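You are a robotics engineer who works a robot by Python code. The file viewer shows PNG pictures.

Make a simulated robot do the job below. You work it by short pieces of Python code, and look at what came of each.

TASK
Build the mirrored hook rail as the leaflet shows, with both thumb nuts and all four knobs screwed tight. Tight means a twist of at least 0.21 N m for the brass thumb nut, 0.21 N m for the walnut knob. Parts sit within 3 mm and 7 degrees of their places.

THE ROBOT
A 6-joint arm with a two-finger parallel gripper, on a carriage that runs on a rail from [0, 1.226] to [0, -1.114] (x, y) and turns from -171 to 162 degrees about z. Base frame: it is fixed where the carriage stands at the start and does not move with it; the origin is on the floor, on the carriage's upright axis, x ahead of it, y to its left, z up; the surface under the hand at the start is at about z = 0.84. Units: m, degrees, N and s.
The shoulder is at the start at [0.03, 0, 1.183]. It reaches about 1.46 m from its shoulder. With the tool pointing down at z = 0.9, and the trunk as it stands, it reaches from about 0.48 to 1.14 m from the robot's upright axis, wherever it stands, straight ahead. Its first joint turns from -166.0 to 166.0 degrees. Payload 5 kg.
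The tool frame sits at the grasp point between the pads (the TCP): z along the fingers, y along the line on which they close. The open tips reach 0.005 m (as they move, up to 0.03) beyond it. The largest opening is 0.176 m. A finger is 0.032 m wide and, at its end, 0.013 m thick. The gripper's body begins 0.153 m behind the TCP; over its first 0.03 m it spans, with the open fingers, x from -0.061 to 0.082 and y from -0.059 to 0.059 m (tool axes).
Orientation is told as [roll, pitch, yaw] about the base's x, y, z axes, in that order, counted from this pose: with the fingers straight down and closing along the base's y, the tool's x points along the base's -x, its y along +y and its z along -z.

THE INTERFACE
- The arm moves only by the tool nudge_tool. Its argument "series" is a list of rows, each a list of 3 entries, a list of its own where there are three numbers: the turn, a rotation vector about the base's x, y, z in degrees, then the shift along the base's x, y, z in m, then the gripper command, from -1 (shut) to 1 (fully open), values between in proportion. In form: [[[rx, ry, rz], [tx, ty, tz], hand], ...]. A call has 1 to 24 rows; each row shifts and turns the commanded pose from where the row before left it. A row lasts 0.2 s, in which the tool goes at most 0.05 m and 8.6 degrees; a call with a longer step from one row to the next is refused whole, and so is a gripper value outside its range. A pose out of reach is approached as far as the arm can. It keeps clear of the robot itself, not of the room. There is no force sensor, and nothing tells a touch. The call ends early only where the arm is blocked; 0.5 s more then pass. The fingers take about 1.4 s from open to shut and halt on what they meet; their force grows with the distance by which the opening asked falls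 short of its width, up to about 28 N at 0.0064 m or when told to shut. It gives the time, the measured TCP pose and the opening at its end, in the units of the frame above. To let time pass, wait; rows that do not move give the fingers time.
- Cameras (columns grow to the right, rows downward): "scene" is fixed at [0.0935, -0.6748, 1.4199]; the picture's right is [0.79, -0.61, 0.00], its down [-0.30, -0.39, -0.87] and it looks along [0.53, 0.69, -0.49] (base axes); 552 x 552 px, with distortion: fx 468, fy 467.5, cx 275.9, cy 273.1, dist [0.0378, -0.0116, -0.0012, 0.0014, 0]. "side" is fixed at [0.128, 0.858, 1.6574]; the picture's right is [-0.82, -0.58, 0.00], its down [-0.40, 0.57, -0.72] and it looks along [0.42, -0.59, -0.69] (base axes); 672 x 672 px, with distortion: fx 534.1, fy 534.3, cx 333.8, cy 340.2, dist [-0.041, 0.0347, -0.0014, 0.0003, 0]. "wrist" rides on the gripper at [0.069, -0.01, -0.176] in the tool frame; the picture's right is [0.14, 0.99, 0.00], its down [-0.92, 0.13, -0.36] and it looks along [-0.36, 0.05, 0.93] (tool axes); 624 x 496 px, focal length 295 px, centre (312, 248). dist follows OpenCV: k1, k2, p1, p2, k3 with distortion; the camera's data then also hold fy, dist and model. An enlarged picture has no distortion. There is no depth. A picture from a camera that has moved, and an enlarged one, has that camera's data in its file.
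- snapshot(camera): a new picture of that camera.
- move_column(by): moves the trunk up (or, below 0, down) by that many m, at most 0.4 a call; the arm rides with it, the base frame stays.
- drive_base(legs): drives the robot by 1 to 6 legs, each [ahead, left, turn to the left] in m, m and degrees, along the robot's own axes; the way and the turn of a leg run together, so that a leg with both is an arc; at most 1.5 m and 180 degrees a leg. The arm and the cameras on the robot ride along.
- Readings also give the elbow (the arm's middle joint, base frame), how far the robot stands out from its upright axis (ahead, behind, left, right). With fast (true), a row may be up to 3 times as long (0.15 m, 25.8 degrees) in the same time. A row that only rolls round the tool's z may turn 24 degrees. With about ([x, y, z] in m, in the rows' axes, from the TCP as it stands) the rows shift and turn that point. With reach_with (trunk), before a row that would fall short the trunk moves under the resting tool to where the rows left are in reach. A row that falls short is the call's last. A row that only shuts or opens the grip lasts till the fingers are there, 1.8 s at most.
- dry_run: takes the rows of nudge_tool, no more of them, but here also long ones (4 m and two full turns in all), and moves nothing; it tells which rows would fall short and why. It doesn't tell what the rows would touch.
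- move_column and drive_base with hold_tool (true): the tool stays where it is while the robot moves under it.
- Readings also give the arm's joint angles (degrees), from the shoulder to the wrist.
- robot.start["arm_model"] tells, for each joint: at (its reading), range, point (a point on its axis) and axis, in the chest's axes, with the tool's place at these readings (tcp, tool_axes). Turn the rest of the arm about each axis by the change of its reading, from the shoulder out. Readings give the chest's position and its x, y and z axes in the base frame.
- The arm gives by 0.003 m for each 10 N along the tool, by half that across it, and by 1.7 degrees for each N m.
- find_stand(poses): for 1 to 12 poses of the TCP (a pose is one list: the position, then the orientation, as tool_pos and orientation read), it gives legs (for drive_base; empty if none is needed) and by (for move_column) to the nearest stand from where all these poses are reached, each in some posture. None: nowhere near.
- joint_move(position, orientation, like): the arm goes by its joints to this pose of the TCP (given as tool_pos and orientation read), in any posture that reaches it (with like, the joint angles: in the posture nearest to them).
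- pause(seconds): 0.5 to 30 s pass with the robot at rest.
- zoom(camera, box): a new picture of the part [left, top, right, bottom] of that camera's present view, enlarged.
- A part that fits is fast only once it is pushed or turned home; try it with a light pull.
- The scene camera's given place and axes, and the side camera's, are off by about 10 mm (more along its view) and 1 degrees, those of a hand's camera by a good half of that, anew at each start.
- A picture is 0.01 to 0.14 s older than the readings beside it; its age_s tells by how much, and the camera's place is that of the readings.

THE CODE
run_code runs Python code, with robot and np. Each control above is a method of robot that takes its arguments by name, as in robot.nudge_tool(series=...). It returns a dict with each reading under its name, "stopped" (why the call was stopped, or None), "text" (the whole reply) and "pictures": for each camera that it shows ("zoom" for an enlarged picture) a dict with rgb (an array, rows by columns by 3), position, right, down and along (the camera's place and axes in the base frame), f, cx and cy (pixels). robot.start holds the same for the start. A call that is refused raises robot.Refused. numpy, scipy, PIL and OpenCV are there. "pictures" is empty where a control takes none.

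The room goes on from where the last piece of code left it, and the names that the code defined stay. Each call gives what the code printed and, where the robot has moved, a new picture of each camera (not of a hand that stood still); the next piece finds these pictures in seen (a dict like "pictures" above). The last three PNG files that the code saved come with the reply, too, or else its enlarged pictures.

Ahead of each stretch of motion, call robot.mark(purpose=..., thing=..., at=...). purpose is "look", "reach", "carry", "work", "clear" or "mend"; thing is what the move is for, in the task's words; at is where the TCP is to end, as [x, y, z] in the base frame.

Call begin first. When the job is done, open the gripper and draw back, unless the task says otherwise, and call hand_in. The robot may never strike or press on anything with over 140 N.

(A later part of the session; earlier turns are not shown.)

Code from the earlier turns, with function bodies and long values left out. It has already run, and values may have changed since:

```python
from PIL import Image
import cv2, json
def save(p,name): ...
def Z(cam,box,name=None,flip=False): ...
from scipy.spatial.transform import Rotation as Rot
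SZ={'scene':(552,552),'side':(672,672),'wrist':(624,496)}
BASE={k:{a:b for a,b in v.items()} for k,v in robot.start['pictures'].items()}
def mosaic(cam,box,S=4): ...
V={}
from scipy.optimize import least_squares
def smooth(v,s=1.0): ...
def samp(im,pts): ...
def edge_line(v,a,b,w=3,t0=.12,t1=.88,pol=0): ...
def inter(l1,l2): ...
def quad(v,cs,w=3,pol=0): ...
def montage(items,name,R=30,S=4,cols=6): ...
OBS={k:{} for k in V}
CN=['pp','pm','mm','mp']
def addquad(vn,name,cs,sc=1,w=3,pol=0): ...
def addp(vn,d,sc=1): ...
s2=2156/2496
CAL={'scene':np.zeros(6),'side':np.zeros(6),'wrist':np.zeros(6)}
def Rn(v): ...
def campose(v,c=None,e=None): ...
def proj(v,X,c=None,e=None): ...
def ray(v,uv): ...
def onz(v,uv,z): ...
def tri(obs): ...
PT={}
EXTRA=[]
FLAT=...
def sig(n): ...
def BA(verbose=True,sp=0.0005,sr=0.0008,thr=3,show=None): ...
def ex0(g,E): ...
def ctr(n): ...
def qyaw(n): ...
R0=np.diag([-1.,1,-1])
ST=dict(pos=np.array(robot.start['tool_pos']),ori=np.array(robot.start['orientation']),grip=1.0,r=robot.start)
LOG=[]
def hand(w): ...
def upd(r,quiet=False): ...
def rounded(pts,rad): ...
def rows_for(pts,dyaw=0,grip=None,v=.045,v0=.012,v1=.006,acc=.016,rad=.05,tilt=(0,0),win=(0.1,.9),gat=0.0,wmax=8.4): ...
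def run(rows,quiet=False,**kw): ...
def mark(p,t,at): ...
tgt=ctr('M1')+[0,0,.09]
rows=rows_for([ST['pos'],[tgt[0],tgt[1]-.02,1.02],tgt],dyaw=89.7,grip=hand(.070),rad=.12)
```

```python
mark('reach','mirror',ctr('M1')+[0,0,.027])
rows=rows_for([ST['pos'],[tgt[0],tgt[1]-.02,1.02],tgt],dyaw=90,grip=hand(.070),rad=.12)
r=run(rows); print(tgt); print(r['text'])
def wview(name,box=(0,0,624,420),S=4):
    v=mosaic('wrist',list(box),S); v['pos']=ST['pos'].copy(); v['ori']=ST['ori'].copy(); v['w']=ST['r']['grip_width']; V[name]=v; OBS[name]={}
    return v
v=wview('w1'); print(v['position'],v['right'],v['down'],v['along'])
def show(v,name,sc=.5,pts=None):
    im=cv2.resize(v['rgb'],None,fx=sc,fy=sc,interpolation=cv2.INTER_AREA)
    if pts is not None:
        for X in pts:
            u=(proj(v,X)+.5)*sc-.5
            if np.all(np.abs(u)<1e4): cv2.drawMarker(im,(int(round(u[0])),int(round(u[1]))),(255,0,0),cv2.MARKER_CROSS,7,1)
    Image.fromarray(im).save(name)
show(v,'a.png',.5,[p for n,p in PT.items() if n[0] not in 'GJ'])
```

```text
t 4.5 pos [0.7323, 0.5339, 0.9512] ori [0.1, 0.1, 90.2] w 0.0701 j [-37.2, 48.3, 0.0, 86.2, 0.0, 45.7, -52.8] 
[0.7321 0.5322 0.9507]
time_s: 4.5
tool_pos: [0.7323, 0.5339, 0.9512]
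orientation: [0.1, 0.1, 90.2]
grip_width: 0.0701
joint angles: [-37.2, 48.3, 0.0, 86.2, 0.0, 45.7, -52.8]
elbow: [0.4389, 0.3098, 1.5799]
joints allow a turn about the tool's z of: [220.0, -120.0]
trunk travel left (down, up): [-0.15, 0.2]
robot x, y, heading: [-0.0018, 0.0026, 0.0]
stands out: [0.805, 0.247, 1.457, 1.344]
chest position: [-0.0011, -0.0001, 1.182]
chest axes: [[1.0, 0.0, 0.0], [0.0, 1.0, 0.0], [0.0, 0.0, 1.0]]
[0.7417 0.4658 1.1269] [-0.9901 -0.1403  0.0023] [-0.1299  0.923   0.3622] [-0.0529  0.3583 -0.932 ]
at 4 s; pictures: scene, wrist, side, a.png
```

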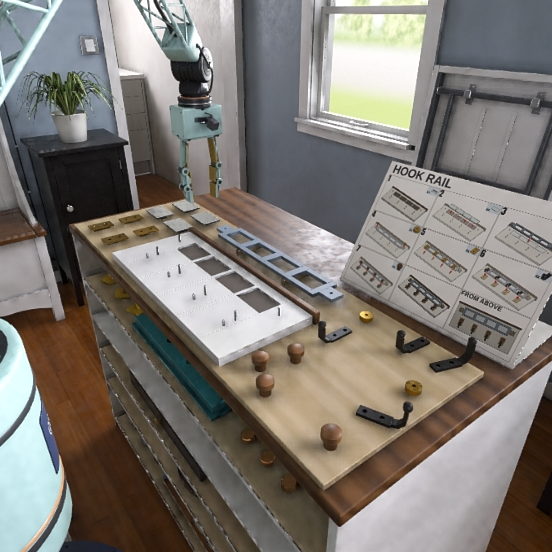

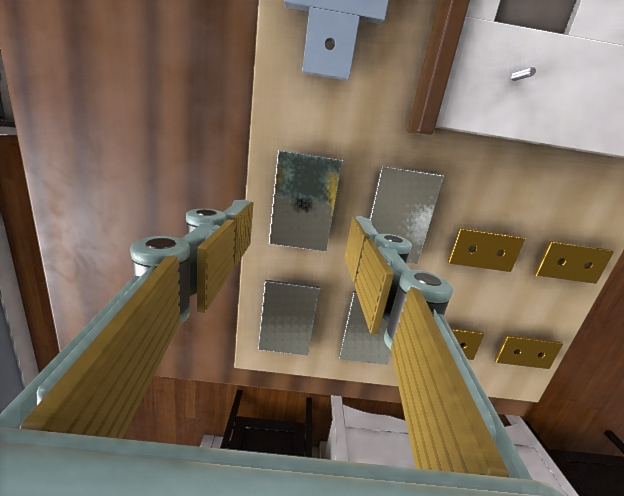

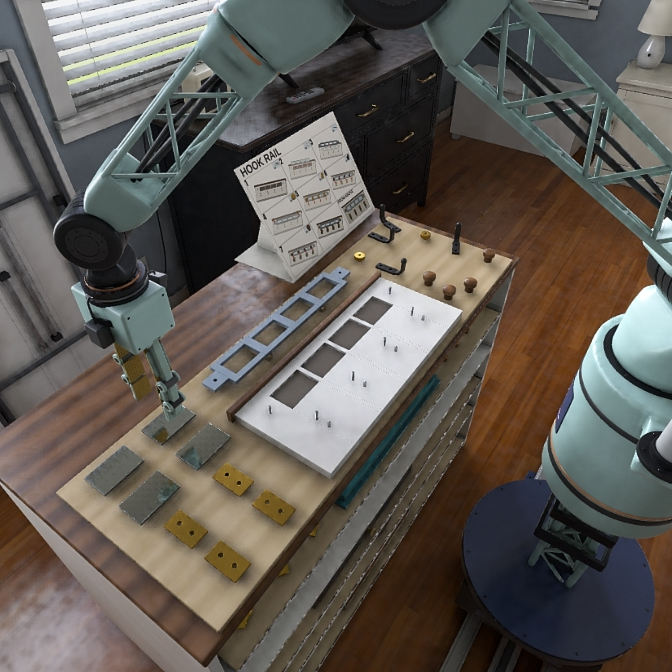

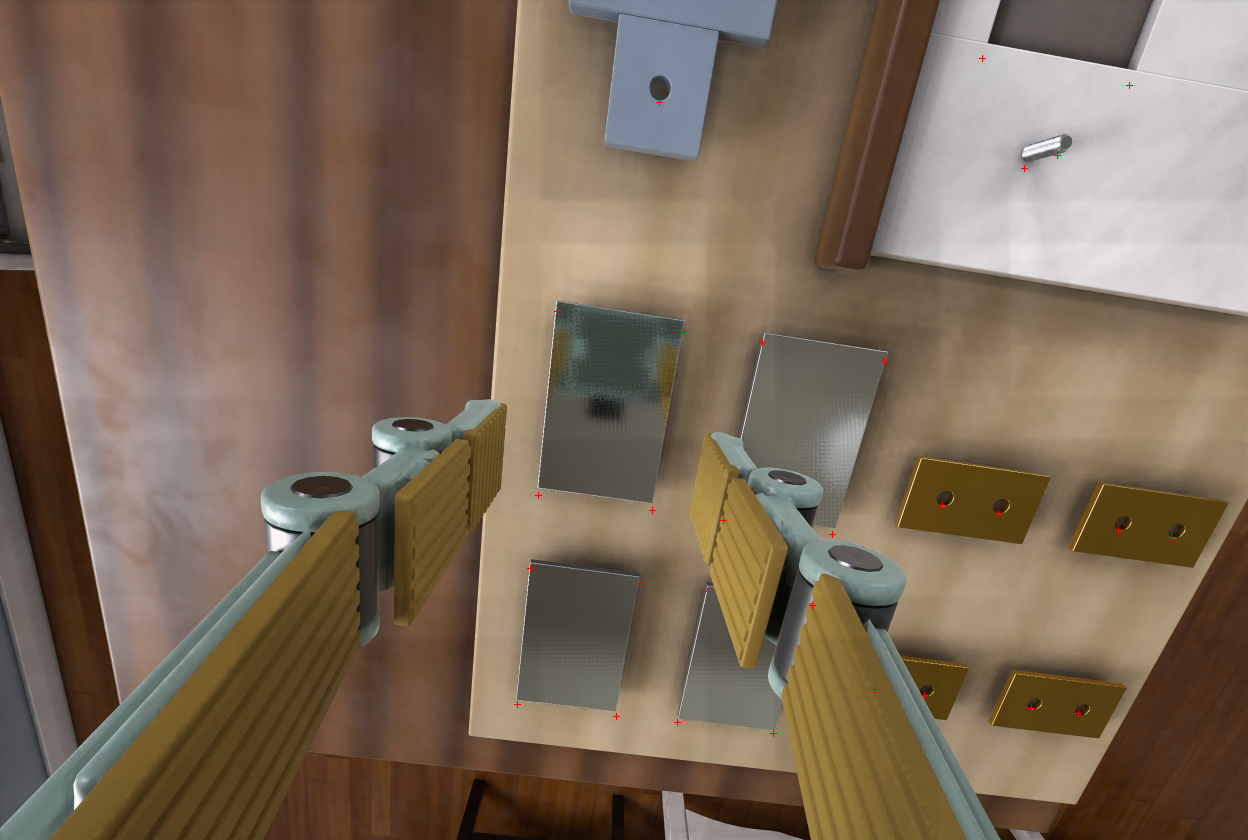

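```python
def box_around(cam,X,half):
    b=dict(BASE[cam]);b['cam']=cam; 
    if cam=='wrist':
        b=dict(robot.snapshot(camera='wrist')['pictures']['wrist']);b['cam']=cam
    u=proj(b,X); W,H=SZ[cam]
    l=int(np.clip(u[0]-half,0,W-2*half));t=int(np.clip(u[1]-half,0,H-2*half))
    return [l,t,l+2*half,t+2*half]
def fview(name,cam,X,half=None):
    half=half or {'scene':46,'side':56,'wrist':60}[cam]
    p=robot.zoom(camera=cam,box=box_around(cam,X,half))['pictures']['zoom']; v=dict(p); v['cam']=cam
    v['pos']=ST['pos'].copy(); v['ori']=ST['ori'].copy(); v['w']=ST['r']['grip_width']
    if name: V[name]=v; OBS[name]={}
    return v
addquad('w1','M1',[(538,488),(557,301),(685,320),(653,502)],.5,w=3)
addquad('w1','M3',[(517,699),(531,560),(639,575),(616,710)],.5,w=3)
addp('w1',dict(M2pm=(765,333),M2mm=(887,351),P1pp=(989,43),P1mp=(1135,69),FHp=(660,88),B1a=(945,498),B1b=(1001,506),B2a=(1122,523),B2b=(1177,531),B3b=(926,691),B4a=(1034,704),B4b=(1082,709),Spb=(1028,154),Spt=(1066,141),
   J1m2=(413,425),J1m1=(321,486),J1p2=(787,477),J1p1=(855,558)),.5)
montage([(V['w1'],p,n) for n,p in OBS['w1'].items()],'a.png',R=26,S=3,cols=7)
a=fview('sc1','scene',ST['pos']+[0,0,.02]); b=fview('sd1','side',ST['pos']+[0,0,.01])
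Image.fromarray(cv2.resize(a['rgb'],None,fx=2,fy=2,interpolation=cv2.INTER_CUBIC)).save('b.png');save(b,'c.png')
```

```text
w1 M1 [2.3 1.3 1.3 2. ]
w1 M3 [1.  3.4 2.1 2. ]
at 4 s; pictures: a.png, b.png, c.png
```

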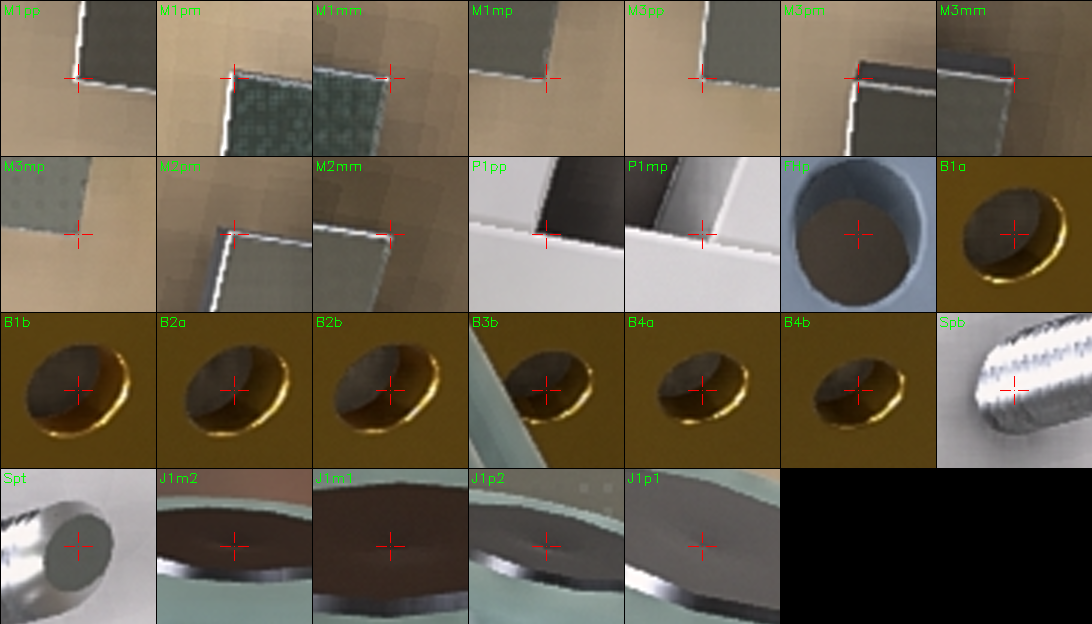

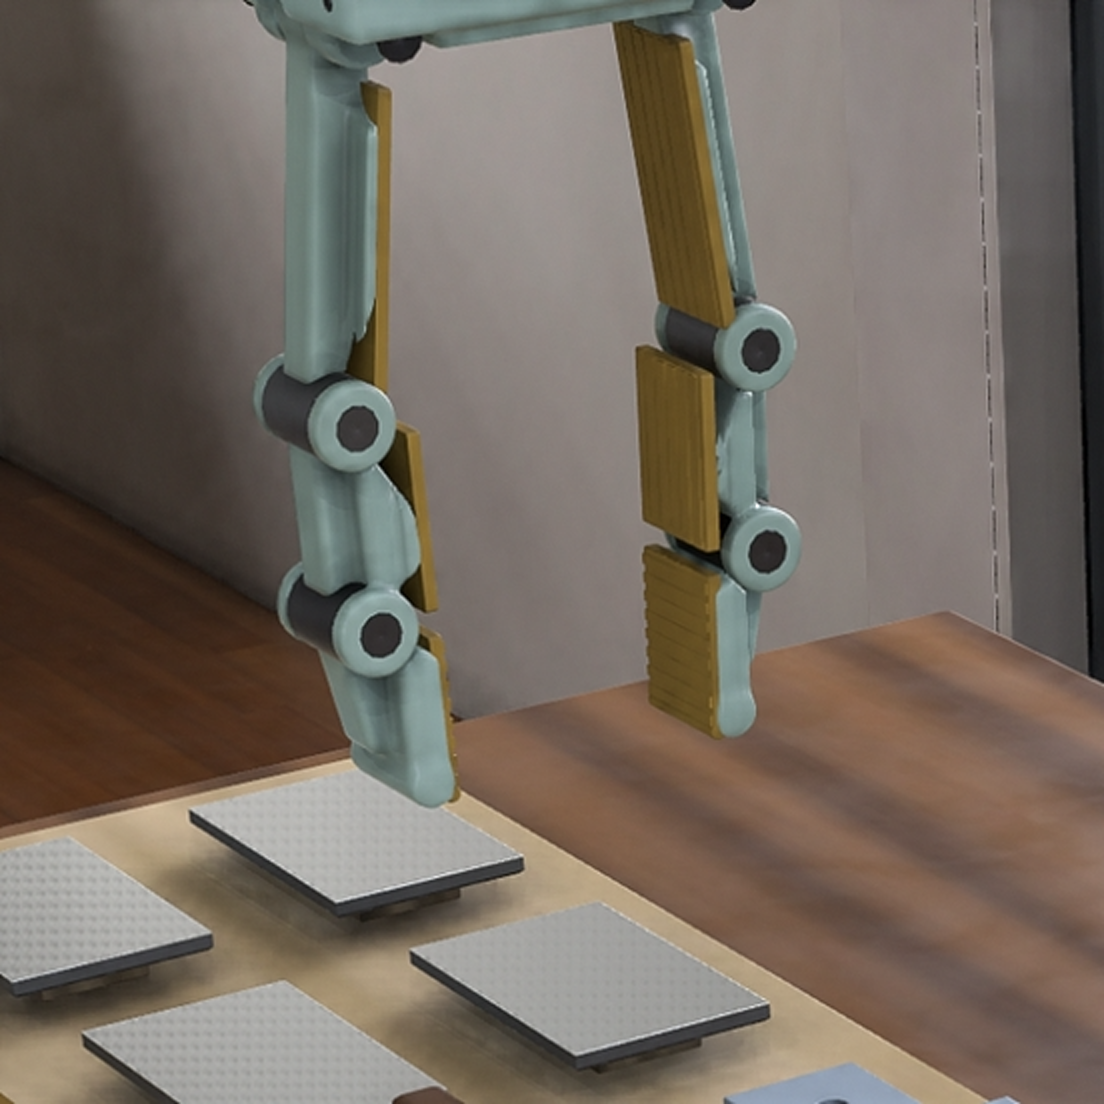

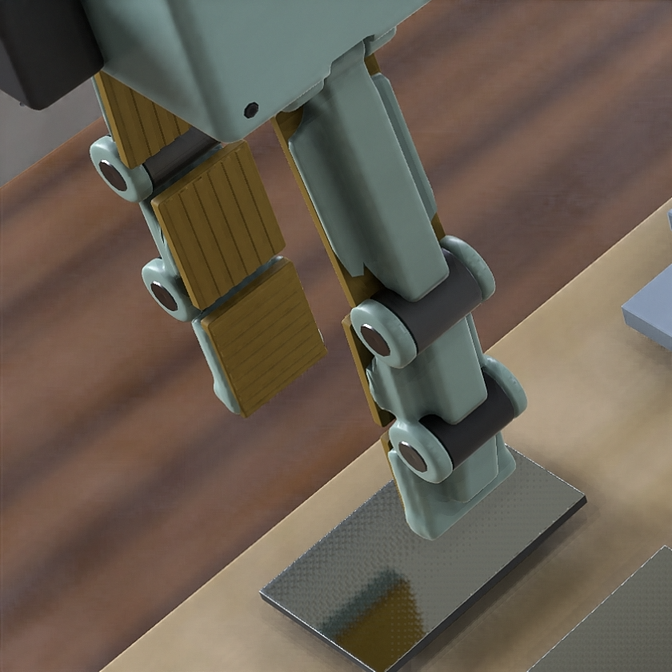

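```python
o=OBS['w1']
def adj(vn,n,d,S=3): OBS[vn][n]=OBS[vn][n]+np.array(d,float)/S
adj('w1','P1pp',(-10,0));adj('w1','P1mp',(2,3));adj('w1','FHp',(1,-2));adj('w1','B1a',(1,0));adj('w1','B2a',(3,1));adj('w1','B2b',(-3,-1));adj('w1','B3b',(1,-3));adj('w1','B4a',(1,-2));adj('w1','B4b',(2,3));adj('w1','Spt',(0,6));adj('w1','M2pm',(-5,-3));adj('w1','M2mm',(1,2))
del o['Spb']
addp('sc1',dict(J1p1=(357,428),J1p2=(380,634),J1m1=(761,349),J1m2=(767,551),G1mtn=(717,738),G1mtf=(650,704),G1mrn=(717,575),G1mrf=(644,546)),2)
addp('sd1',dict(G1mtf=(246,417),G1mtn=(326,352),G1mrf=(204,321),G1mrn=(285,257)))
addp('w1',dict(G1mtn=(506,405),G1mtf=(502,487)),.5)
for n in ['Spt']: pass
BA()
def Rt(ori): return Rot.from_euler('xyz',ori,degrees=True).as_matrix()@R0
def intool(X,v): return (np.asarray(X)-v['pos'])@Rt(v['ori'])
for n in sorted(PT):
    if n[:2] in ('J1','G1'): print(n,(intool(PT[n],V['w1'])*1e3).round(1))
    elif n[0] in 'JG': print(n,(intool(PT[n],V['w0'])*1e3).round(1))
for n in ['M1','M2','M3','M4','P1','P2','P3','P4']: print(n,ctr(n),np.round(qyaw(n),4))
for k in ['w0','w1']: print(intool(V[k]['position'],V[k]), Rot.from_matrix(Rt(V[k]['ori']).T@Rn(V[k])).as_rotvec(degrees=True))
montage([(V[vn],p,n) for vn in ['sc1','sd1'] for n,p in OBS[vn].items()],'a.png',R=20,S=4,cols=6)
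montage([(V['w1'],p,n) for n,p in OBS['w1'].items() if n[0] in 'JG'],'b.png',R=80,S=2,cols=3)
```

```text
scene [ 0.3  -0.3  -0.32] [-4.7 -0.1 26.9] +- [0.05 0.1  0.07] [1.8 1.5 1.8]
side [0.51 0.34 0.21] [-0.3  0.3  2. ] +- [0.06 0.1  0.08] [2.  1.5 2.1]
wrist [ 0.33  0.13 -0.17] [6.5 4.1 2.3] +- [0.06 0.07 0.11] [0.8 0.9 1.2]
sc0 78 rms 0.70 [] 
sd0 78 rms 0.60 [] 
w0 35 rms 0.42 [] (array([ 0.013,  0.004, -0.024]), array([-0.02,  0.07, -0.07]))
sc0g 8 rms 0.95 [] 
sd0g 8 rms 1.47 [] 
w1 27 rms 0.37 [] (array([ 0.   , -0.012,  0.027]), array([-0.02,  0.07,  0.07]))
sc1 8 rms 1.39 [] 
sd1 4 rms 1.23 [] 
sd P2pp [0.6373 0.643  1.3908]
G1mrf [-16.3 -38.4 -11.2]
G1mrn [ 15.  -39.8 -10.7]
G1mtf [-16.2 -35.6  30.2]
G1mtn [ 14.9 -36.2  30.2]
Gmrf [-14.9 -90.5 -37.6]
Gmrn [ 16.2 -91.4 -37.9]
Gmtf [-16.6 -89.7   5.2]
Gmtn [ 16.2 -89.1   4. ]
Gprf [-16.1  90.6 -36.6]
Gprn [ 15.5  90.5 -37.2]
Gptf [-16.4  88.9   4.8]
Gptn [15.5 88.5  3.8]
J1m1 [ 16.4 -55.5 -64.7]
J1m2 [ 16.3 -53.9 -14.3]
J1p1 [ 15.8  54.1 -64.7]
J1p2 [ 16.   52.8 -14.5]
Jm1 [  17.1 -107.9  -91.3]
Jm2 [  17.3 -106.9  -40.6]
Jp1 [ 16.8 107.4 -91.2]
Jp2 [ 17.1 106.  -41.3]
M1 [0.7327 0.5281 0.8625] [-0.0817  0.085   0.0849  0.0551]
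M2 [0.6425 0.5282 0.8624] [-0.1335 -0.0499  0.0851  0.0551]
M3 [0.7328 0.6534 0.8625] [-0.0739 -0.337   0.0852  0.055 ]
M4 [0.6425 0.6537 0.8625] [-0.3176 -0.2092  0.0851  0.0553]
P1 [0.587  0.3316 0.87  ] [-0.1424  0.1254  0.0866  0.0565]
P2 [0.5868 0.2353 0.87  ] [-0.1176 -0.0862  0.0867  0.0567]
P3 [0.5866 0.139  0.87  ] [-0.0977 -0.164   0.0867  0.0566]
P4 [0.5865 0.0427 0.87  ] [-0.1276 -0.0376  0.0867  0.0566]
[ 0.0693 -0.0084 -0.1769] [-17.4904 -15.3296  80.969 ]
[ 0.0684 -0.0089 -0.1756] [-17.5366 -15.2545  81.1201]
at 4 s; pictures: a.png, b.png
```

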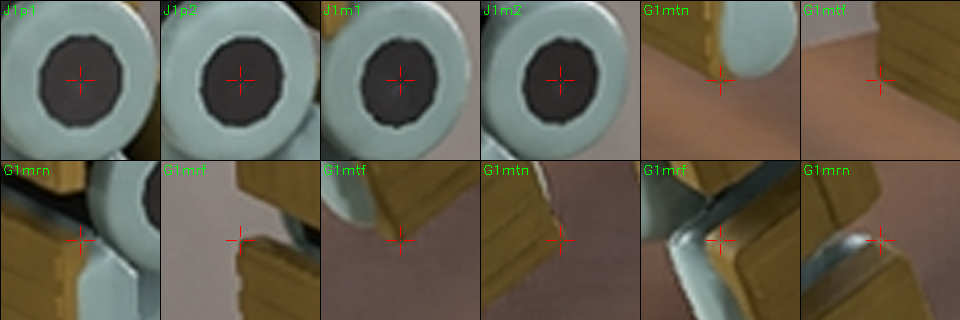

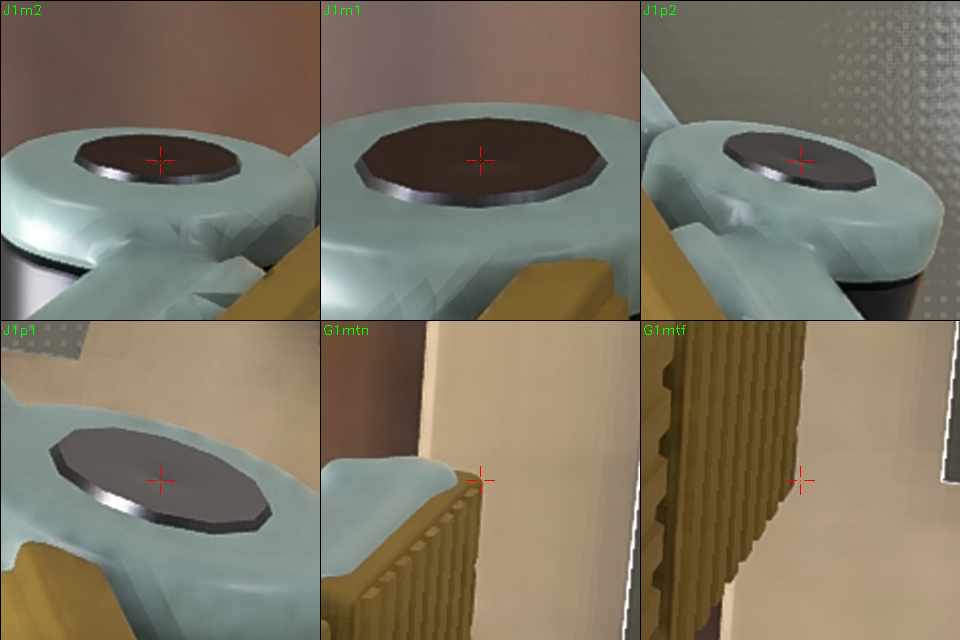

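```python
def vprofile(v,A,B,zs,t0=.25,t1=.75):
    """mean colour along edge A-B, shifted vertically by zs"""
    ts=np.linspace(t0,t1,40); P=A+(B-A)*ts[:,None]
    X=P[None]+np.array([0,0,1.])*zs[:,None,None]
    return samp(v['rgb'].astype(np.float32),proj(v,X)).mean(1)
zs=np.arange(1.5,-13,-.5)*1e-3
out=[zs*1e3]
for v,a,b in [(V['sc1'],'M1mm','M1mp'),(V['sc1'],'M1mm','M1pm'),(V['sd0'],'M4mp','M4mm'),(V['sc0'],'P4pp','P4mp'),(V['sc0'],'P4pp','P4pm'),(V['sd0'],'P1pm','P1mm')]:
    out.append(vprofile(v,PT[a],PT[b],zs).mean(1))
print(np.array(out).T.round(1))
zs=np.arange(1,-24,-1)*1e-3
print(np.c_[zs*1e3,vprofile(V['sc0'],PT['Bmm'],PT['Bmm']+[.2,0,0],zs)].round(0))
# tool frame fixed to the calibrated wrist camera
Cs=[];
for k in ['w0','w1']:
    R,p=campose(V[k]); Cs.append((R.T@Rt(V[k]['ori']),R.T@(V[k]['pos']-p)))
CR=Rot.from_matrix([c[0] for c in Cs]).mean().as_matrix(); Cp=np.mean([c[1] for c in Cs],0)
def vtool(v):
    R,p=campose(v); return R@CR,p+R@Cp
def invt(X,v):
    R,p=vtool(v); return (np.asarray(X)-p)@R
for n in sorted(PT):
    if n[0] in 'JG': print(n,(invt(PT[n],V['w1' if n[1]=='1' else 'w0'])*1e3).round(1))
for k in ['w0','w1']:
    R,p=vtool(V[k]); print(p,Rot.from_matrix(R@R0.T).as_euler('xyz',degrees=True))
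```

```text
[[  1.5 163.8 154.8  90.  228.1 222.7 215.5]
 [  1.  164.4 152.4  95.5 232.5 226.3 211.6]
 [  0.5 172.  178.9  66.7 231.4 218.9 190.6]
 [  0.  139.8 159.7  41.2 191.9 167.2 153.6]
 [ -0.5  71.5  77.7  40.9 160.4 105.4 121.9]
 [ -1.   43.5  54.9  42.4 155.9  83.7 110.8]
 [ -1.5  47.7  63.2  42.  155.9  83.5 111. ]
 [ -2.   49.3  62.9  41.1 153.4  82.9 110.1]
 [ -2.5  48.3  63.1  41.  150.6  80.4 107.4]
 [ -3.   46.   63.2  47.3 147.2  77.5 104.5]
 [ -3.5  47.6  54.5  54.1 143.1  74.6 102.4]
 [ -4.   58.1  44.8  54.6 142.5  72.2 100.4]
 [ -4.5  65.   57.6  53.5 132.3  69.4  96.7]
 [ -5.   63.9  68.4  53.1  94.6  70.3  86.6]
 [ -5.5  62.2  65.9  53.   68.9  66.6  69. ]
 [ -6.   61.   64.3  53.2  67.7  51.4  54.4]
 [ -6.5  62.8  70.5  53.7  70.5  46.4  51.6]
 [ -7.   68.8  79.2  54.2  72.9  47.8  54.5]
 [ -7.5  71.9  80.7  54.5  75.9  49.2  56.3]
 [ -8.   71.8  81.1  55.   78.8  51.   58. ]
 [ -8.5  72.1  82.   55.9  81.2  53.1  59.8]
 [ -9.   72.6  83.3  57.2  83.1  55.2  61.6]
 [ -9.5  72.7  86.6  59.2  84.8  57.7  63.5]
 [-10.   72.8  91.3  61.4  86.7  60.6  65.6]
 [-10.5  73.5  93.6  63.   88.6  63.9  67.5]
 [-11.   75.3  94.9  63.5  90.8  67.6  69.2]
 [-11.5  77.5  96.8  69.1  92.8  71.4  70.8]
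 [-12.   78.8  99.7  80.7  94.8  75.1  72.5]
 [-12.5  79.  102.8  85.8  96.5  78.7  74.4]]
[[  1. 228. 228. 227.]
 [  0. 235. 233. 230.]
 [ -1. 192. 187. 181.]
 [ -2. 192. 186. 180.]
 [ -3. 189. 184. 178.]
 [ -4. 188. 182. 176.]
 [ -5. 179. 174. 169.]
 [ -6. 206. 201. 198.]
 [ -7. 194. 188. 185.]
 [ -8. 191. 186. 182.]
 [ -9. 187. 182. 178.]
 [-10. 184. 179. 175.]
 [-11. 181. 176. 172.]
 [-12. 178. 173. 169.]
 [-13. 173. 169. 165.]
 [-14. 169. 165. 162.]
 [-15. 166. 162. 159.]
 [-16. 164. 160. 158.]
 [-17. 161. 157. 156.]
 [-18. 156. 153. 151.]
 [-19. 155. 150. 147.]
 [-20.  93.  84.  72.]
 [-21.  99.  87.  70.]
 [-22. 112.  98.  78.]
 [-23. 122. 106.  85.]]
G1mrf [-15.9 -38.2 -11.9]
G1mrn [ 15.4 -39.6 -11.3]
G1mtf [-15.8 -35.5  29.6]
G1mtn [ 15.3 -36.1  29.6]
Gmrf [-15.3 -90.7 -36.9]
Gmrn [ 15.8 -91.6 -37.2]
Gmtf [-17.  -89.9   5.9]
Gmtn [ 15.8 -89.3   4.6]
Gprf [-16.6  90.4 -36.1]
Gprn [ 15.   90.3 -36.7]
Gptf [-16.9  88.7   5.3]
Gptn [15.  88.3  4.4]
J1m1 [ 16.8 -55.3 -65.3]
J1m2 [ 16.7 -53.7 -14.9]
J1p1 [ 16.2  54.3 -65.2]
J1p2 [ 16.5  53.  -15.1]
Jm1 [  16.7 -108.2  -90.6]
Jm2 [  16.9 -107.1  -40. ]
Jp1 [ 16.2 107.2 -90.7]
Jp2 [ 16.5 105.8 -40.8]
[ 0.7682 -0.0958  1.1597] [-0.0384 -0.0153  0.0402]
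[0.7325 0.5343 0.9506] [ 0.1383  0.1154 90.1598]
at 4 s; pictures: none, as the robot has not moved
```

```python
Cp=Cp+CR@np.array([-.0004,-.00045,0])
R,p=vtool(V['w1'])
EST=dict(p=p.copy(),yaw=90.16)   # where the tool truly is, as the cameras tell
def go(tgt,yaw=None,via=(),grip=None,quiet=False,**kw):
    tgt=np.array(tgt,float); dy=0 if yaw is None else yaw-EST['yaw']
    rows=rows_for([EST['p']]+[np.array(a,float) for a in via]+[tgt],dyaw=dy,grip=grip,**kw)
    r=run(rows,quiet)
    EST['p']=tgt.copy(); EST['yaw']+=dy
    if not quiet: print('   reading - aim (mm)',((ST['pos']-tgt)*1e3).round(1))
    if r['stopped']: raise RuntimeError('stopped')
    return r
def grip(w,n=1,quiet=False):
    return run([[[0,0,0],[0,0,0],-1.0 if w is None else hand(w)]]*n,quiet)
g=ctr('M1')+[0,0,.027]
go(g,yaw=89.9,via=[[g[0],g[1],g[2]+.03]],v1=.004)
v=wview('w2',(100,0,624,380)); show(v,'a.png',.5,[p for n,p in PT.items() if n[0] not in 'GJ'])
a=fview('sc2','scene',g+[0,0,-.01]); b=fview('sd2','side',g+[0,0,-.01])
def big(v,name,k=2): Image.fromarray(cv2.resize(v['rgb'],None,fx=k,fy=k,interpolation=cv2.INTER_CUBIC)).save(name)
big(a,'b.png');save(b,'c.png')
```

```text
t 6.0 pos [0.7333, 0.5273, 0.8911] ori [0.1, 0.0, 90.2] w 0.0701 j [-36.8, 51.7, 0.0, 87.7, 0.1, 40.8, -53.3] 
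   reading - aim (mm) [ 0.6 -0.8  1.6]
at 6 s; pictures: scene, wrist, side, a.png, b.png, c.png
```

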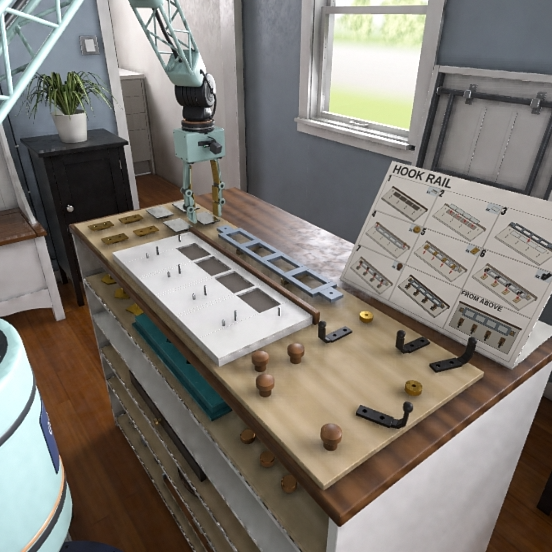

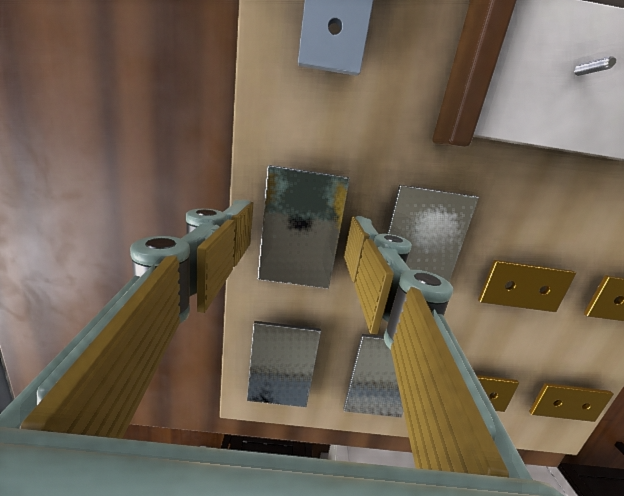

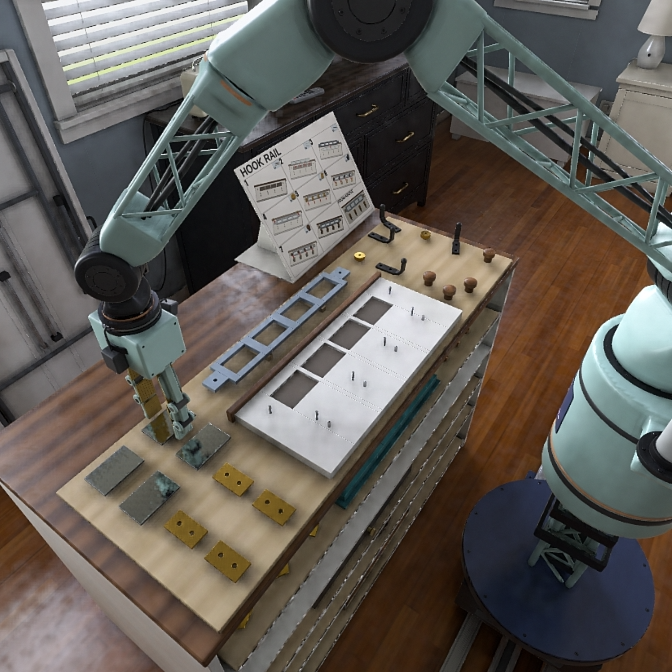

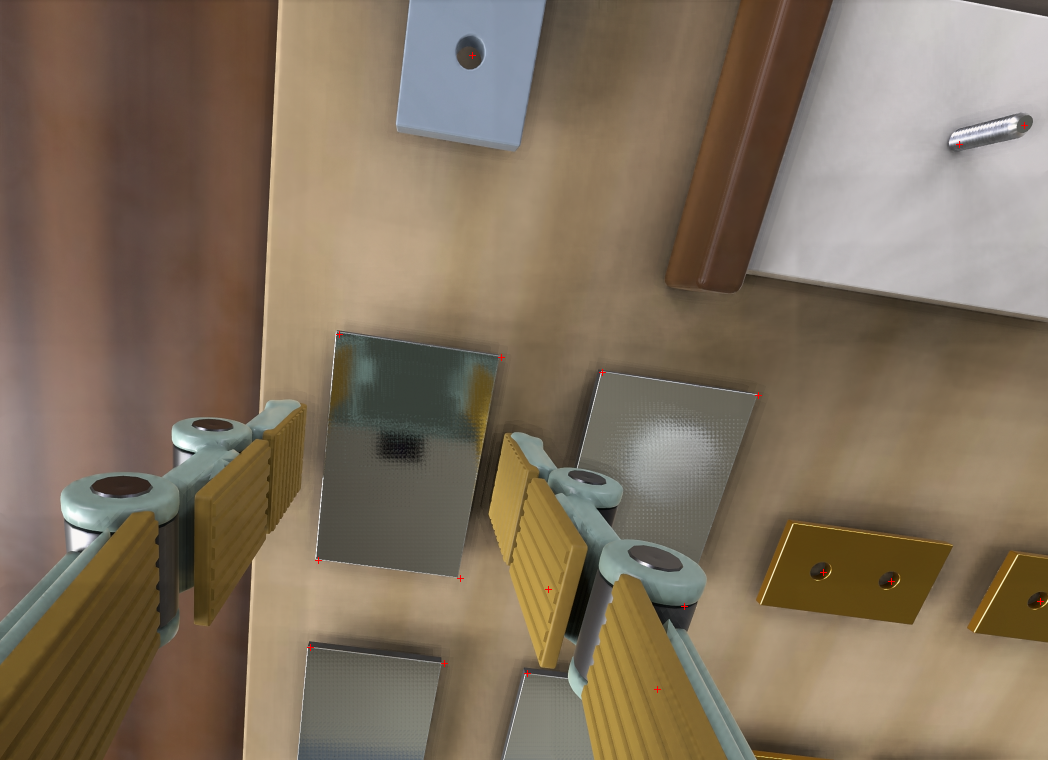

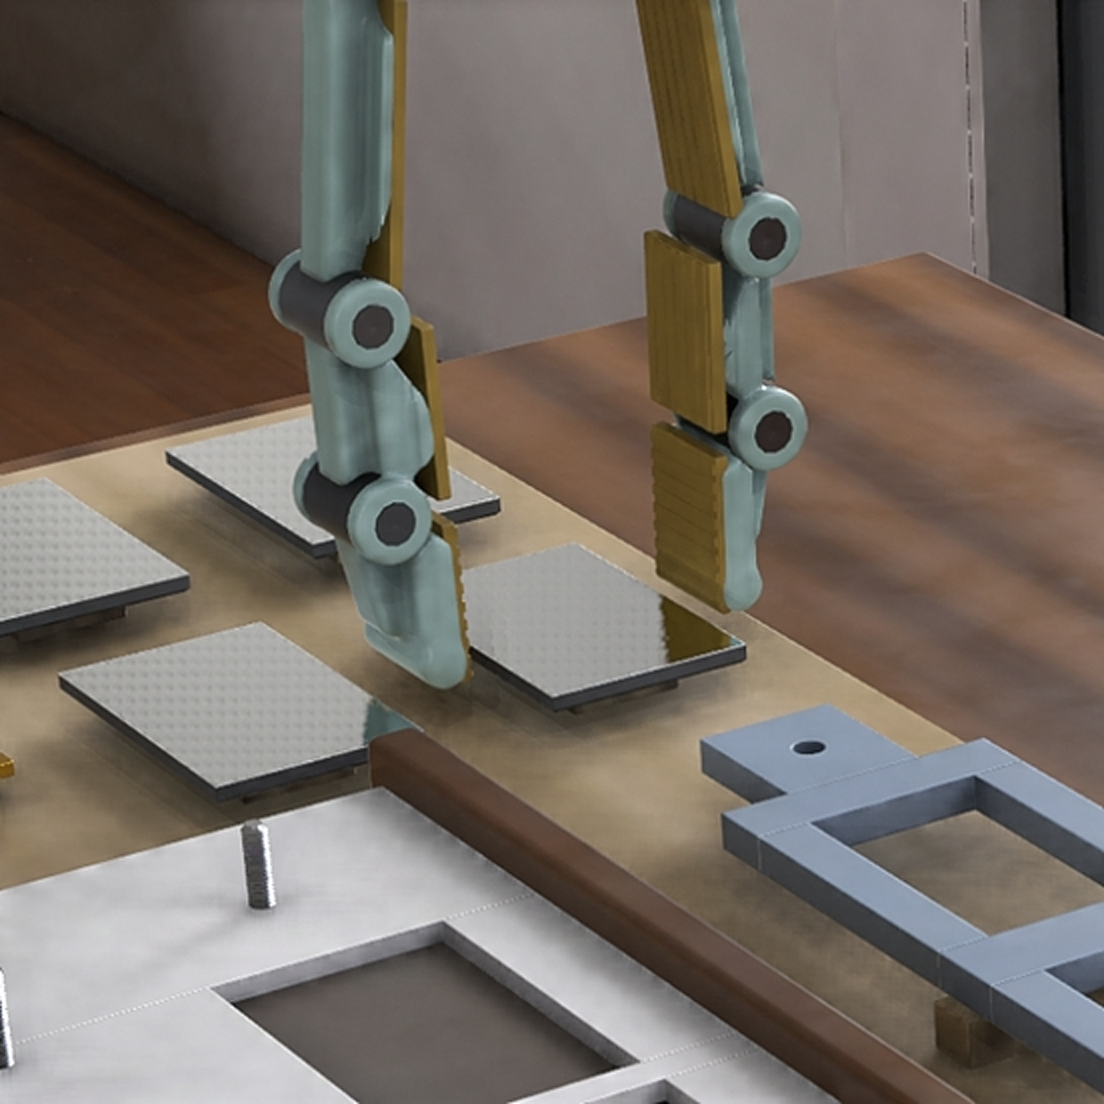

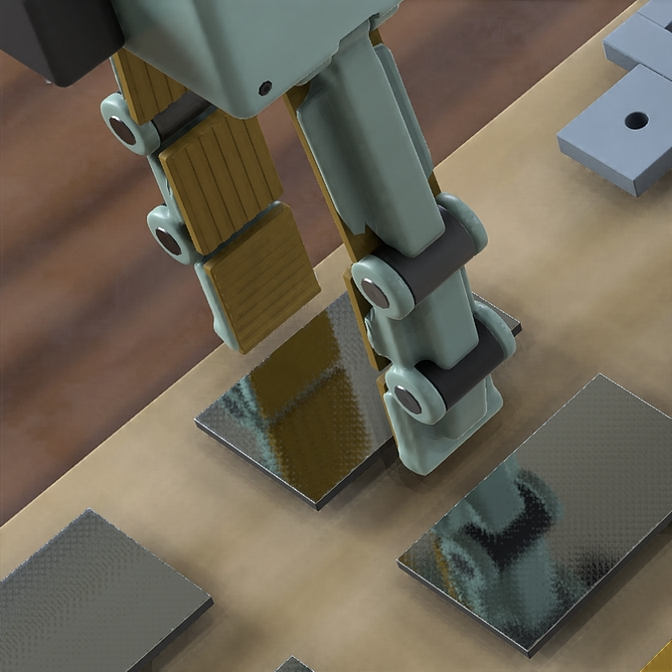

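```python
def circ(v,X,r,w=8,rs=None,arc=None,s=1.0):
    """centre pixel of a level circle near X; returns uv, radius, score"""
    im=smooth(v,s); th=np.linspace(0,2*np.pi,60,endpoint=False) if arc is None else np.radians(np.linspace(arc[0],arc[1],60))
    U=np.stack([np.cos(th),np.sin(th),0*th],1); c0=proj(v,X); best=None
    def score(rr,D):
        P=proj(v,X+U*rr); T=proj(v,X+U*rr+np.cross([0,0,1],U)*1e-4)-P; N=np.stack([T[:,1],-T[:,0]],1); N/=np.linalg.norm(N,axis=1)[:,None]
        Q=P[None]+D[:,None]
        return np.sqrt(np.linalg.norm(samp(im,Q+.7*N)-samp(im,Q-.7*N),axis=-1)).mean(1)
    g=lambda a,st:np.stack(np.meshgrid(np.arange(-a,a+1e-6,st),np.arange(-a,a+1e-6,st)),-1).reshape(-1,2)
    for rr in ([r] if rs is None else rs):
        D=g(w,1.); d=D[score(rr,D).argmax()]; D=d+g(1,.2); sc=score(rr,D); 
        if best is None or sc.max()>best[2]: best=(c0+D[sc.argmax()],rr,sc.max())
    return best
def rect(v,C,w=8,sides=(0,1,2,3),t=(.12,.88)):
    """shift-search then line fit of a quad with 3D corners C"""
    im=smooth(v); cs=proj(v,np.array(C)); ts=np.linspace(t[0],t[1],30); P=[];N=[]
    for i in sides:
        a,b=cs[i],cs[(i+1)%4]; d=(b-a)/np.linalg.norm(b-a); P.append(a+(b-a)*ts[:,None]); N.append(np.tile([-d[1],d[0]],(30,1)))
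    P=np.vstack(P);N=np.vstack(N)
    D=np.stack(np.meshgrid(np.arange(-w,w+1),np.arange(-w,w+1)),-1).reshape(-1,2).astype(float)
    Q=P[None]+D[:,None]; sc=np.sqrt(np.linalg.norm(samp(im,Q+.7*N)-samp(im,Q-.7*N),axis=-1)).mean(1)
    return quad(v,cs+D[sc.argmax()],w=2.5)
def C4(n): return np.array([PT[n+c] for c in CN])
def pnp(v,obs,sp=.002,sr=.003):
    X=np.array([x for x,u in obs]);U=np.array([u for x,u in obs])
    f=lambda e:np.r_[(proj(v,X,None,e)-U).ravel()/.8,e[:3]/sr,e[3:]/sp]
    s=least_squares(f,np.zeros(6),x_scale=1e-3,loss='soft_l1',f_scale=1.5); v['e']=s.x
    R,p=vtool(v); sd=np.sqrt(np.diag(np.linalg.inv(s.jac.T@s.jac)))
    print('pnp res',np.linalg.norm(proj(v,X)-U,axis=1).round(1),'e',np.degrees(s.x[:3]).round(2),(s.x[3:]*1e3).round(2))
    print('  tool',p,Rot.from_matrix(R@R0.T).as_euler('xyz',degrees=True).round(2),' minus aim',((p-EST['p'])*1e3).round(2))
    return R,p
v=V['w2']; o=OBS['w2']
for n,c in zip(CN,rect(v,C4('M1'))): o['M1'+n]=c
for n in ['B1a','B1b','FHp']:
    u,rr,sc=circ(v,PT[n],0,rs=np.arange(.0033,.005,.0001)); o[n]=u; print(n,rr,sc)
for n in ['Spt']:
    u,rr,sc=circ(v,PT[n],0,rs=np.arange(.0012,.0025,.0001)); o[n]=u; print(n,rr,sc)
addp('w2',dict(M2pm=(601,371),M2mm=(759,394),M3pm=(309,646),M3mm=(444,662)),.5)
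montage([(v,p,n) for n,p in o.items()],'a.png',R=36,S=3,cols=6)
R,p=pnp(v,[(PT[n],u) for n,u in o.items()])
addp('sc2',dict(a=(373,326),b=(395,523),c=(767,238),d=(773,431),e=(724,612),f=(657,577)),2)
addp('sd2',dict(e=(320,290),f=(242,354)))
for k,n in zip('abcd',['J1p1','J1p2','J1m1','J1m2']):
    print(n,proj(V['sc2'],p+R@invt(PT[n],V['w1']))-OBS['sc2'][k])
for k in 'ef': print(tri([(V['sc2'],OBS['sc2'][k]),(V['sd2'],OBS['sd2'][k])]))
OBS['sc2']={};OBS['sd2']={}
```

```text
B1a 0.003799999999999999 6.237444
B1b 0.003799999999999999 6.0634227
FHp 0.003899999999999999 7.2520137
Spt 0.002 7.3377786
pnp res [0.9 1.1 1.1 0.7 1.  1.  1.  0.1 0.5 5.2 1.5 4.3] e [0.33 0.18 0.03] [-0.11 -0.83 -0.66]
  tool [0.7333 0.5277 0.8894] [ 0.25 -0.21 90.06]  minus aim [ 0.63 -0.49 -0.04]
J1p1 [0.4956 1.6909]
J1p2 [0.6801 2.0328]
J1m1 [2.0784 1.6258]
J1m2 [1.1979 2.2189]
[0.7694 0.5118 0.8602]
[0.7692 0.5439 0.8599]
at 6 s; pictures: a.png
```

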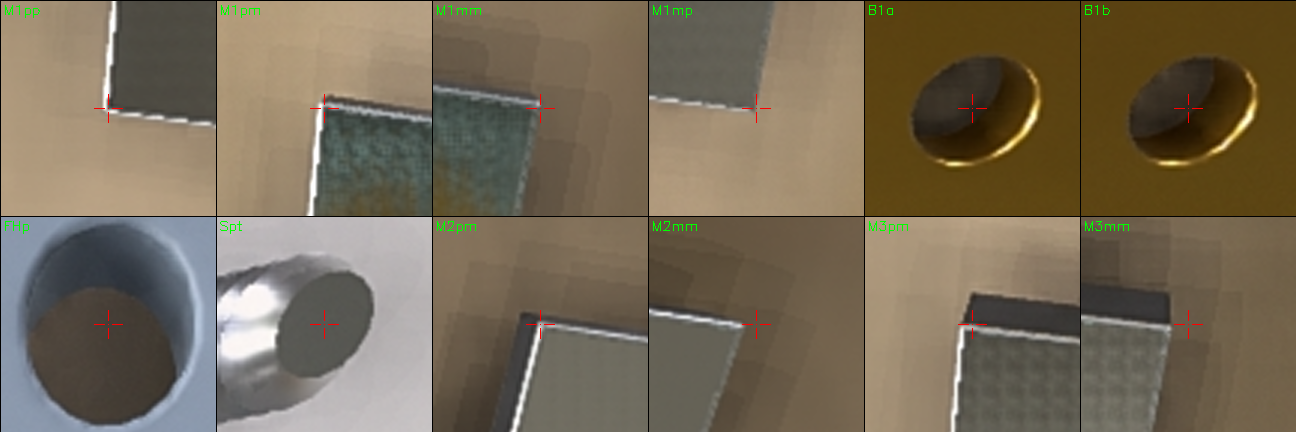

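```python
adj('w2','M2mm',(-13,0));adj('w2','M3mm',(-17,2));adj('w2','M3pm',(-6,1))
addp('sc2',dict(J2p1=(373,326),J2p2=(395,523),J2m1=(767,238),J2m2=(773,431),G2mtn=(724,612),G2mtf=(657,577)),2)
addp('sd2',dict(G2mtn=(320,290),G2mtf=(242,354)))
for n in ['J1p1','J1p2','J1m1','J1m2','G1mtn','G1mtf']:
    OBS['w2'][n.replace('1','2',1)]=OBS['w1'][n]+[V['w2']['cx']-V['w1']['cx'],V['w2']['cy']-V['w1']['cy']]
BA(sr=.002,sp=.0007)
for k in ['w0','w1','w2']:
    R,p=vtool(V[k]); print(k,p,Rot.from_matrix(R@R0.T).as_euler('xyz',degrees=True).round(2),V[k]['pos'],V[k]['ori'])
for n in sorted(PT):
    if n[:2] in('J1','G1','J2','G2'): print(n,(invt(PT[n],V['w'+n[1]])*1e3).round(1),PT[n])
print(ctr('M1'))
```

```text
scene [ 0.33 -0.27 -0.32] [-5.1  0.2 27.5] +- [0.05 0.1  0.07] [1.9 1.5 1.9]
side [0.52 0.35 0.24] [-0.8  0.2  2.3] +- [0.06 0.1  0.09] [2.1 1.5 2.2]
wrist [ 0.27  0.13 -0.17] [6.5 4.  2.3] +- [0.09 0.1  0.13] [0.9 0.9 1.3]
sc0 78 rms 0.72 [] 
sd0 78 rms 0.61 [] 
w0 35 rms 0.42 [] (array([ 0.011,  0.037, -0.052]), array([-0.01,  0.11, -0.09]))
sc0g 8 rms 0.87 [] 
sd0g 8 rms 1.48 [] 
w1 27 rms 0.43 [] (array([-0.062, -0.087,  0.014]), array([0.06, 0.13, 0.31]))
sc1 8 rms 1.38 [] 
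sd1 4 rms 1.24 [] 
w2 18 rms 0.67 [] (array([0.08 , 0.077, 0.055]), array([-0.11, -0.03, -0.2 ]))
sc2 6 rms 0.99 [] 
sd2 2 rms 3.23 [] 
sd P2pp [0.7334 0.7334 1.395 ]
w0 [ 0.7686 -0.0963  1.1596] [-0.02 -0.04  0.01] [ 0.7686 -0.096   1.1591] [0. 0. 0.]
w1 [0.7332 0.5347 0.9508] [ 0.08  0.12 90.14] [0.7323 0.5339 0.9512] [ 0.1  0.1 90.2]
w2 [0.7336 0.5278 0.8896] [ 0.16 -0.01 90.09] [0.7333 0.5273 0.8911] [ 0.1  0.  90.2]
G1mrf [-15.4 -37.8 -11.8] [0.771  0.5503 0.9625]
G1mrn [ 15.8 -39.2 -11.3] [0.7725 0.519  0.962 ]
G1mtf [-15.4 -35.   29.6] [0.7682 0.5501 0.9211]
G1mtn [ 15.7 -35.6  29.6] [0.7689 0.519  0.9211]
G2mtf [-15.4 -35.1  29.1] [0.7686 0.5432 0.8604]
G2mtn [ 15.8 -35.5  28.6] [0.7691 0.512  0.8609]
J1m1 [ 17.1 -54.9 -65.2] [0.7882 0.5179 1.0159]
J1m2 [ 17.  -53.3 -14.8] [0.7866 0.5178 0.9655]
J1p1 [ 16.7  54.7 -65.3] [0.6787 0.518  1.0161]
J1p2 [ 16.9  53.4 -15.1] [0.6799 0.5177 0.966 ]
J2m1 [ 17.6 -54.4 -66.3] [0.7882 0.5103 0.9557]
J2m2 [ 17.4 -52.9 -16.1] [0.7866 0.5104 0.9056]
J2p1 [ 16.9  54.4 -65.8] [0.6794 0.5108 0.9556]
J2p2 [ 17.1  53.2 -15.9] [0.6805 0.5106 0.9057]
[0.7331 0.5281 0.8627]
at 6 s; pictures: none, as the robot has not moved
```

```python
EST['p']=np.array([.7335,.5278,.8899]);EST['yaw']=90.09
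g=np.array([.7331,.5281,.8892])
go(g,grip=hand(.062),quiet=True)
grip(.049)
v=wview('w3',(156,0,468,372),4); show(v,'a.png',.6)
a=fview(None,'scene',g+[0,0,-.01]); b=fview(None,'side',g+[0,0,-.01]);big(a,'b.png');save(b,'c.png')
```

```text
t 7.2 pos [0.7322, 0.527, 0.8881] ori [0.0, 0.0, 89.7] w 0.0549 j [-36.9, 51.7, 0.0, 87.7, 0.1, 40.7, -53.0]
at 7 s; pictures: scene, wrist, side, a.png, b.png, c.png
```

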